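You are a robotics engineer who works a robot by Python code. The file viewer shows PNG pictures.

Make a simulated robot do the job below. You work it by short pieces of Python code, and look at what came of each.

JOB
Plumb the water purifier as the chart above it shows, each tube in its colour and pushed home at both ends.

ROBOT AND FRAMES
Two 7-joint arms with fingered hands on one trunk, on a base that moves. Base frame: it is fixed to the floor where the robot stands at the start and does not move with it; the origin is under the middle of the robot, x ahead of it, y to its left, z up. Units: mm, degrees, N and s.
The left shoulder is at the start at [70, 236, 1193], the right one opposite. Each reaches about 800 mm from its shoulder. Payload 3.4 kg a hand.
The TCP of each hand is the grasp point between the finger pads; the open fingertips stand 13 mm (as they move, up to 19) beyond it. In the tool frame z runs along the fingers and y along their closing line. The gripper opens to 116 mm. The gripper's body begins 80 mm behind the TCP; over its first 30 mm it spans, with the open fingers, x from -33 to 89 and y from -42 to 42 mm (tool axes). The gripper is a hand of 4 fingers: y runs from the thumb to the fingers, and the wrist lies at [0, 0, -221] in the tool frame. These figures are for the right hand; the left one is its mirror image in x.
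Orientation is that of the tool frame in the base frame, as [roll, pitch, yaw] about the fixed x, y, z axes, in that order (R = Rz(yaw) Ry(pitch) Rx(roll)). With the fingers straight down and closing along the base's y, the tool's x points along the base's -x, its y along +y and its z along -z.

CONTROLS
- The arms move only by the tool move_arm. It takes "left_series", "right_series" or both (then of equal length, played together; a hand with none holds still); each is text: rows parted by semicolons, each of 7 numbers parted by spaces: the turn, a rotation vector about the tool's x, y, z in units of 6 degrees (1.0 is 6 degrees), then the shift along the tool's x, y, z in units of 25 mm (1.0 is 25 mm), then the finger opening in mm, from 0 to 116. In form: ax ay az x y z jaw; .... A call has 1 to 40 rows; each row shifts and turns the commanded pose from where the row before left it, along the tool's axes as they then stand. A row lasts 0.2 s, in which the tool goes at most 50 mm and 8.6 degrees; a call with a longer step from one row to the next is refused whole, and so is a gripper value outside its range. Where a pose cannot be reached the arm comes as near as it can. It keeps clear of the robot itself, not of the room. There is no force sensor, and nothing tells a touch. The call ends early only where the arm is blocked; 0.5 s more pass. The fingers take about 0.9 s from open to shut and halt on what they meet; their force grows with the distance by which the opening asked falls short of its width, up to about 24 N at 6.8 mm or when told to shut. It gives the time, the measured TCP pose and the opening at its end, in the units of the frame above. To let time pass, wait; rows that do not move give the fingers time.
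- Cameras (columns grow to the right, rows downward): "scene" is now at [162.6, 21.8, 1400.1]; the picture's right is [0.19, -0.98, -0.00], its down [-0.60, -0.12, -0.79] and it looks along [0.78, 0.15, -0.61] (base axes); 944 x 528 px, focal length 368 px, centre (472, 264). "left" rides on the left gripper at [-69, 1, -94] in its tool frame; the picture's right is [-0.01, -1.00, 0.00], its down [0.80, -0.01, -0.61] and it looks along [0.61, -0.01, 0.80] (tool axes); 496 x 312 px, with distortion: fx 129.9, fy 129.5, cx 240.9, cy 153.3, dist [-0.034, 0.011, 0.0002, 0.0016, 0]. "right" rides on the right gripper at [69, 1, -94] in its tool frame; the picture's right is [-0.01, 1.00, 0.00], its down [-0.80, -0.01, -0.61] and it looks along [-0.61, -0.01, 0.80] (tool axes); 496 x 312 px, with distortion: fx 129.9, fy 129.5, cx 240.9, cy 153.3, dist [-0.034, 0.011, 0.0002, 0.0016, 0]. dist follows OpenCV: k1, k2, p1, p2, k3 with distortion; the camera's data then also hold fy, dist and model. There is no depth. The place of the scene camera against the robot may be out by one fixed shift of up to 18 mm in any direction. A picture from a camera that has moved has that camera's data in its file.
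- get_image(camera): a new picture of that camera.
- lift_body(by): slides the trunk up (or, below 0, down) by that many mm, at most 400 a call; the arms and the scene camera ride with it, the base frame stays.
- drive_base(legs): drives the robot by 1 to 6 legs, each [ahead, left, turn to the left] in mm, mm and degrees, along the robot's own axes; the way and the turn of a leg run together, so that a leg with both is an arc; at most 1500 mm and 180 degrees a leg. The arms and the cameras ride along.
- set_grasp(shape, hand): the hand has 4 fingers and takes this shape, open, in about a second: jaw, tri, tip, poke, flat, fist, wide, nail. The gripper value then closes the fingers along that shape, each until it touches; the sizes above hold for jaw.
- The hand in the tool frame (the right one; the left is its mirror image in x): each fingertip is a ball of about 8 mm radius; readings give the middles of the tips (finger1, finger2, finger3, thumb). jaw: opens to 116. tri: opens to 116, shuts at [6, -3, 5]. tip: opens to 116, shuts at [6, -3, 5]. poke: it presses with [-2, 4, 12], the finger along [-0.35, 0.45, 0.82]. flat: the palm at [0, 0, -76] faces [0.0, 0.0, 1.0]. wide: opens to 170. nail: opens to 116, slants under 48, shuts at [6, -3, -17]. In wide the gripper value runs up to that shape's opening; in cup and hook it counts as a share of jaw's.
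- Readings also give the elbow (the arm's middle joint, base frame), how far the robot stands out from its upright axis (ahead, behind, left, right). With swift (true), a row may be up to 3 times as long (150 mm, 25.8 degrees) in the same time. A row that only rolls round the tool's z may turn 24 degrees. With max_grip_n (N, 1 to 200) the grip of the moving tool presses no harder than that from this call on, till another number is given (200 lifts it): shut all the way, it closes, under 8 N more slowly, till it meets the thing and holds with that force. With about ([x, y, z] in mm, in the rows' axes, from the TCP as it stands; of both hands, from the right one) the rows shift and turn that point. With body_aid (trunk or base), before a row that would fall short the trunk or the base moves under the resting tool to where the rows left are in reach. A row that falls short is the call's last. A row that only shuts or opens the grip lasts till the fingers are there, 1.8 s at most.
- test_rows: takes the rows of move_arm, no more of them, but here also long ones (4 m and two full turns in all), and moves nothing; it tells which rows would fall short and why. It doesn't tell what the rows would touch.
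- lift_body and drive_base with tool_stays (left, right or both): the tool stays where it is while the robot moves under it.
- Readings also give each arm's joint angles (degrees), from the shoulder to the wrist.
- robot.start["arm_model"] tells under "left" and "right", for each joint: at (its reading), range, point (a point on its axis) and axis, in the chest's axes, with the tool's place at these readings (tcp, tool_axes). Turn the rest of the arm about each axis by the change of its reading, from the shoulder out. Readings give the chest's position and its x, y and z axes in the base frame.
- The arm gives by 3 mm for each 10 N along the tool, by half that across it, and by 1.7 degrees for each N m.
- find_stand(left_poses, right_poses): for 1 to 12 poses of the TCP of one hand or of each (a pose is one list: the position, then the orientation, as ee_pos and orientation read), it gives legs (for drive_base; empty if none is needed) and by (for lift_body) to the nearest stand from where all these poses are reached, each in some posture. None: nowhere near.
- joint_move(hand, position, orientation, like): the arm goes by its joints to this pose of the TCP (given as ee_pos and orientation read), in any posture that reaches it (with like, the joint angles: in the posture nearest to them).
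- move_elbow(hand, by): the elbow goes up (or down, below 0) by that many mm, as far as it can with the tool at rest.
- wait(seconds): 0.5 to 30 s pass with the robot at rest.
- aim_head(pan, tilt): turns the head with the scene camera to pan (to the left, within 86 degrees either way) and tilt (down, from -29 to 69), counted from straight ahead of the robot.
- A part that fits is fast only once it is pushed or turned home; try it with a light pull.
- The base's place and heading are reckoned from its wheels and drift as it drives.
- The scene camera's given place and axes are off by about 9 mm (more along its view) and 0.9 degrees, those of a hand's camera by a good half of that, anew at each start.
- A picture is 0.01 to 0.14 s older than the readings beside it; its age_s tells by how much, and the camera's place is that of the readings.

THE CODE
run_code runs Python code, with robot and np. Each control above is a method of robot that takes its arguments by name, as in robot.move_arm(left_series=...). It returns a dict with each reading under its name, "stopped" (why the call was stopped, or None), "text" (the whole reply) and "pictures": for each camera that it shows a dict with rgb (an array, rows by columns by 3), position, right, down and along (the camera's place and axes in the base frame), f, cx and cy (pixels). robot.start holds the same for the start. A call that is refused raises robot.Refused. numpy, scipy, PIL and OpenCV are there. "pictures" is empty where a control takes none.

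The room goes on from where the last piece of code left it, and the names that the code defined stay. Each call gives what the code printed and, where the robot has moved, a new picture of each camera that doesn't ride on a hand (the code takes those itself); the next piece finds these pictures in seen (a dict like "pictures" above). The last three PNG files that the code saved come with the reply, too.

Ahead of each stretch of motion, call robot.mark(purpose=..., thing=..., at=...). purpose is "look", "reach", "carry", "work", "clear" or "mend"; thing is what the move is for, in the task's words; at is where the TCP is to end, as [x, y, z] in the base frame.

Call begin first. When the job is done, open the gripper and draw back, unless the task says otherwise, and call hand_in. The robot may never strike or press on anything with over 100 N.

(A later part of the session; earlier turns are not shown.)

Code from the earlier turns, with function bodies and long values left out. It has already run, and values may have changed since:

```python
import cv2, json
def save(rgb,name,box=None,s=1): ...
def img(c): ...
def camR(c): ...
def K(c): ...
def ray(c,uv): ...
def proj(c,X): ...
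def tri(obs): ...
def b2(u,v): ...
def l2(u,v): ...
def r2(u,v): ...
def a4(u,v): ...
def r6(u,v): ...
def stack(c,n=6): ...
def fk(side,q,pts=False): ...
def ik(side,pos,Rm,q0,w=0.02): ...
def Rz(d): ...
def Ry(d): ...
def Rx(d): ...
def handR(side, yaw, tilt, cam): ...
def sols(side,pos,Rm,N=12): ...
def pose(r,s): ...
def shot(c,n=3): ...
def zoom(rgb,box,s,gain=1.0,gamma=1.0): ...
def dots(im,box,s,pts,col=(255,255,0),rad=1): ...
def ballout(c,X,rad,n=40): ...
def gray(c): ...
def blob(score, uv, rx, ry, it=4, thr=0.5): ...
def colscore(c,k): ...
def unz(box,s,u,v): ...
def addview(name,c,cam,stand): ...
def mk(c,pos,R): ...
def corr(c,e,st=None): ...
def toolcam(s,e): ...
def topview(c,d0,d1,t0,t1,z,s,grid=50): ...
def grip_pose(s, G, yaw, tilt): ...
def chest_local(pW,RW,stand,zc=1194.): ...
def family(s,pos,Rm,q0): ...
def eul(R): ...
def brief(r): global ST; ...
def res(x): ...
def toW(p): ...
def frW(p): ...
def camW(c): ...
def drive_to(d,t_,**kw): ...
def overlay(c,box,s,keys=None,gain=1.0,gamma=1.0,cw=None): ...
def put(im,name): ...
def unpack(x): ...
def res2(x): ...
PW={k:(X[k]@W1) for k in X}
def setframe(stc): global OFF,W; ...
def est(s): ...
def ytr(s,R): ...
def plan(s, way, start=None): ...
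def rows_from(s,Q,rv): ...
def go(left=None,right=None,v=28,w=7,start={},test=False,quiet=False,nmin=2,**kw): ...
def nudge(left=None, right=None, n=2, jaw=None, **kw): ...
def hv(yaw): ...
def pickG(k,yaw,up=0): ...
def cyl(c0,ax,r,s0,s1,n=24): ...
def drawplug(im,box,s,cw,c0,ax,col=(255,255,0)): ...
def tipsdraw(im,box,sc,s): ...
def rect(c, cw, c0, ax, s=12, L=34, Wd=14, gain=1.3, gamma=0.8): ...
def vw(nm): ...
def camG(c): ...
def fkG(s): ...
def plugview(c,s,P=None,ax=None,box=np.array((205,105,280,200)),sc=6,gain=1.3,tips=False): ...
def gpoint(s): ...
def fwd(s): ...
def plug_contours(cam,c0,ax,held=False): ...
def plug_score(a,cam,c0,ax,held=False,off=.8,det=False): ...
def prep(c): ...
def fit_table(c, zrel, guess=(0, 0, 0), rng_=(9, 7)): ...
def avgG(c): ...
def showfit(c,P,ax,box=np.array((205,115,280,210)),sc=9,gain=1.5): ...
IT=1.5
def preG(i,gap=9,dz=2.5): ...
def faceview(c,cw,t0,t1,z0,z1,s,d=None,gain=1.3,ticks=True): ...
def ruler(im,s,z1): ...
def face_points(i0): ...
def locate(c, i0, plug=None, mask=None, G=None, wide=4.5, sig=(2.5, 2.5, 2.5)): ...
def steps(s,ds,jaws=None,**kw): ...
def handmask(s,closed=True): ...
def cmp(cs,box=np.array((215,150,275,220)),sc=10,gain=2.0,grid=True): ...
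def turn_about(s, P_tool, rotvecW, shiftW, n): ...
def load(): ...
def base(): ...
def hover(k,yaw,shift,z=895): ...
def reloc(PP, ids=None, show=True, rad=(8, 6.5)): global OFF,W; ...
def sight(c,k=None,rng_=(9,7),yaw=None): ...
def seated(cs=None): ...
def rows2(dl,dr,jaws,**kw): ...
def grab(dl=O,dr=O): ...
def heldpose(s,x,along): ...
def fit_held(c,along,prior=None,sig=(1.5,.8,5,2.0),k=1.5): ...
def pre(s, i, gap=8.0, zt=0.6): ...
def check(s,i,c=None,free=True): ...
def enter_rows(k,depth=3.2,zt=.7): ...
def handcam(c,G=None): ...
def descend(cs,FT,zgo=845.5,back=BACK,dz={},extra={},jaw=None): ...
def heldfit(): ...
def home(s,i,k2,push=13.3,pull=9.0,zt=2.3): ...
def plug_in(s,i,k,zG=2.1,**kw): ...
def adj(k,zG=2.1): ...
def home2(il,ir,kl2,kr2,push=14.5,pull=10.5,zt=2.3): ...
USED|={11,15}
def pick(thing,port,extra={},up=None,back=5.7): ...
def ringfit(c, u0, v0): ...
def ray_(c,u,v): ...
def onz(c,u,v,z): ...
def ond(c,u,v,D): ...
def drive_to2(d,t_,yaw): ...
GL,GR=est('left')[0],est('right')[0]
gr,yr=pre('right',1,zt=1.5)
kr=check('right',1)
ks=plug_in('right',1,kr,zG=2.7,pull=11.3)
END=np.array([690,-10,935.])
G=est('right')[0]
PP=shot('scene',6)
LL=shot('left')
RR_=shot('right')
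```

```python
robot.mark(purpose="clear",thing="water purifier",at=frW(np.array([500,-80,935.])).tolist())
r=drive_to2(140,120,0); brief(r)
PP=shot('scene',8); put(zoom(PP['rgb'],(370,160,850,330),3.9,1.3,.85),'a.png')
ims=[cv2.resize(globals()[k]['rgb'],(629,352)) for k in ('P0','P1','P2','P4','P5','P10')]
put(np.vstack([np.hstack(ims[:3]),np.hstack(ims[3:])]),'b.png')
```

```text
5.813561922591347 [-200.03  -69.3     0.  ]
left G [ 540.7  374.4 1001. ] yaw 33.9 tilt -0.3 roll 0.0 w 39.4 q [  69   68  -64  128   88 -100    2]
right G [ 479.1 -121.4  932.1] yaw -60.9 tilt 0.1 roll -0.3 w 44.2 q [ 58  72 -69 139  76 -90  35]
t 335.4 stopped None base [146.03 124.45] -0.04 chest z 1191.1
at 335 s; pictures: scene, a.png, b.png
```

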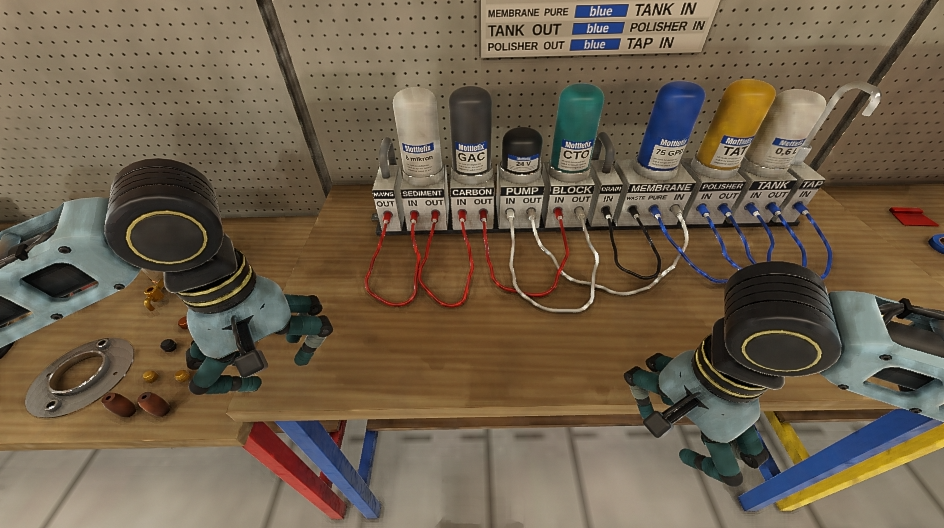

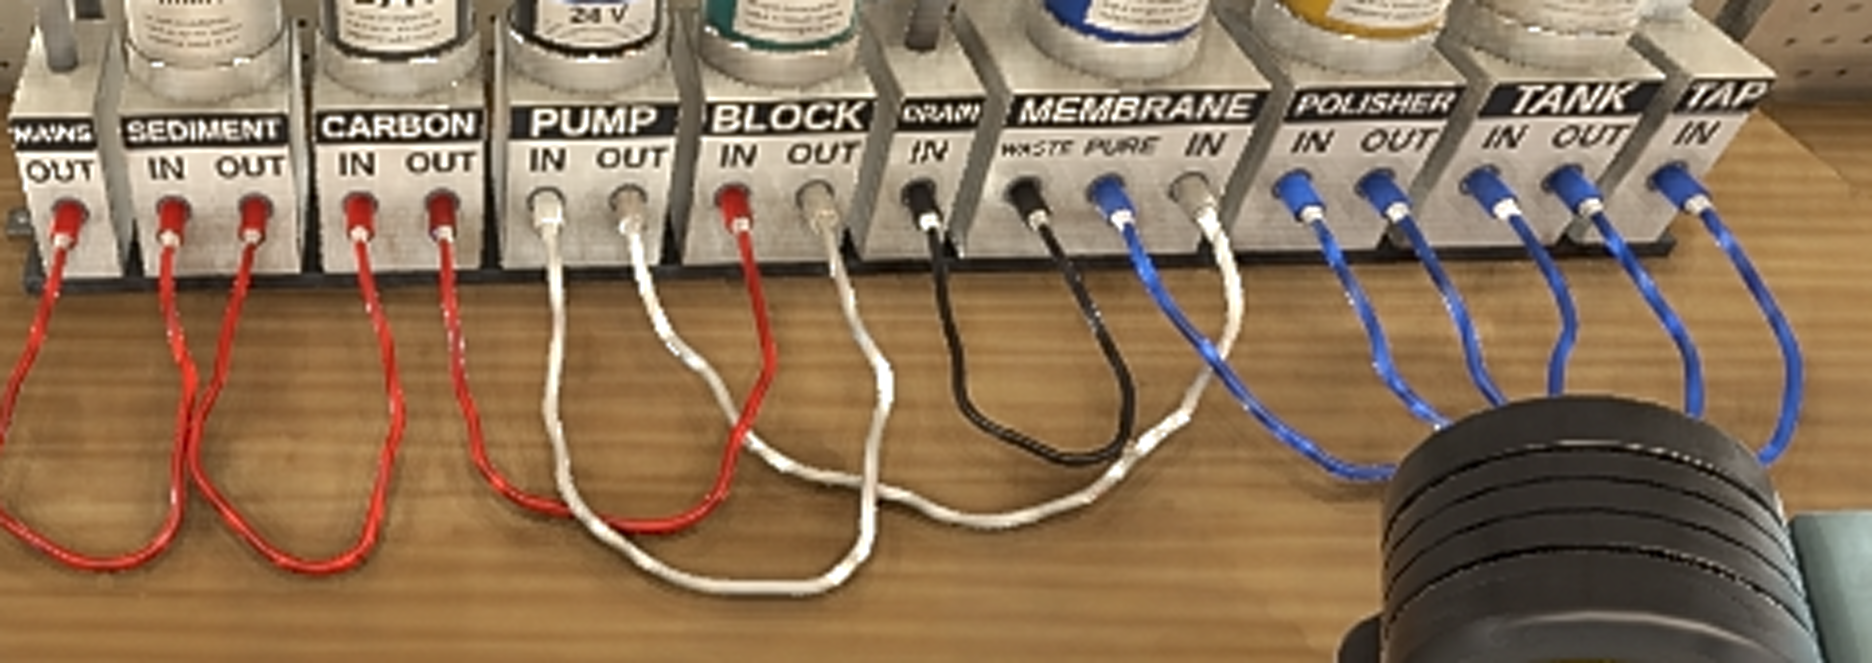

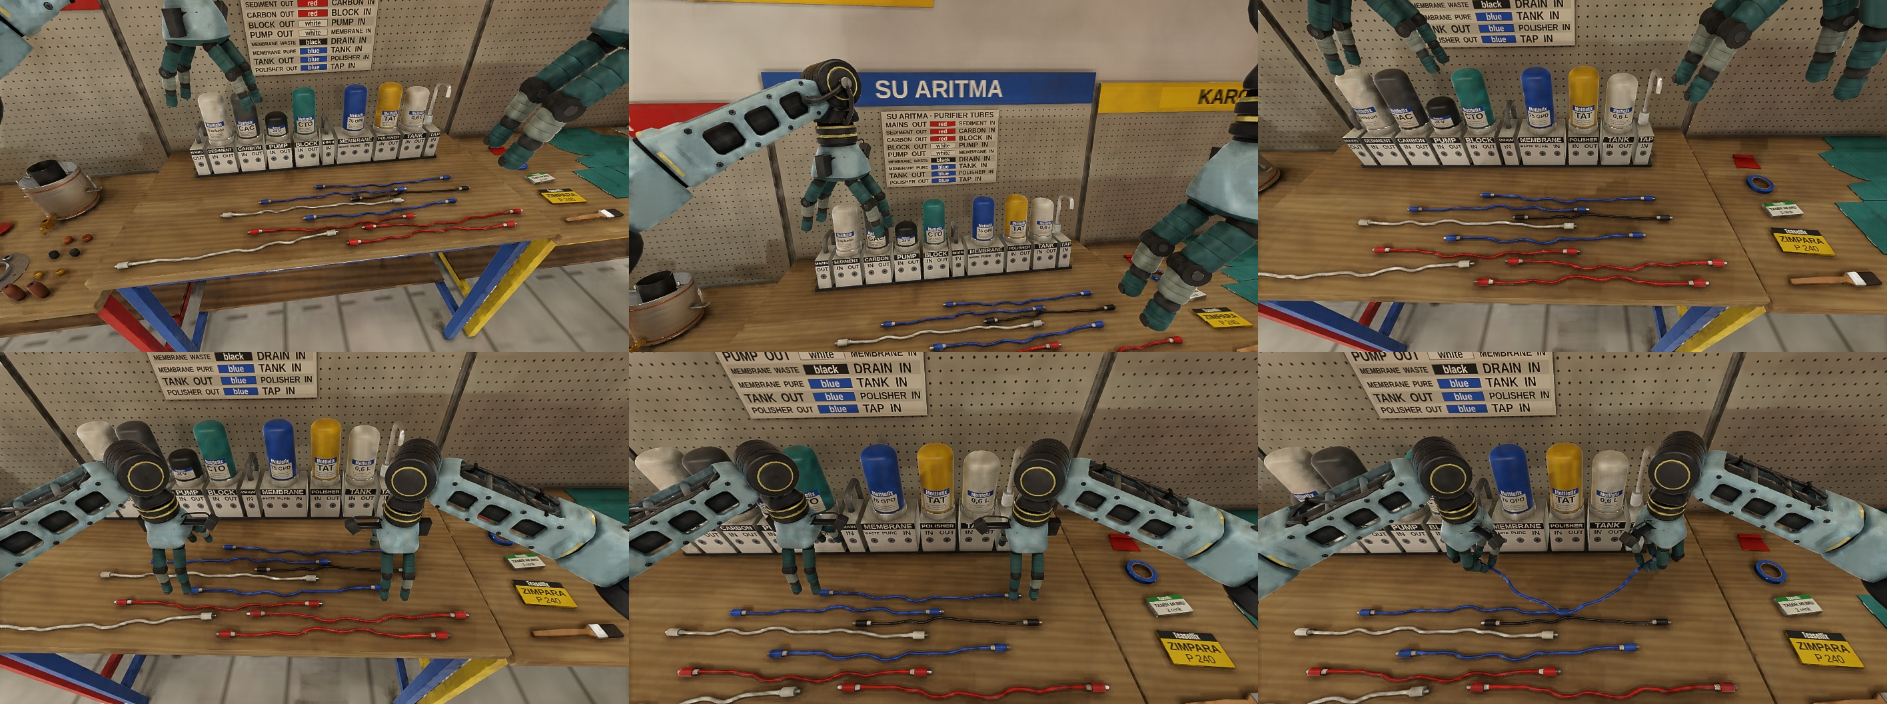

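Request:
hand_in()

```text
Handed in.
```

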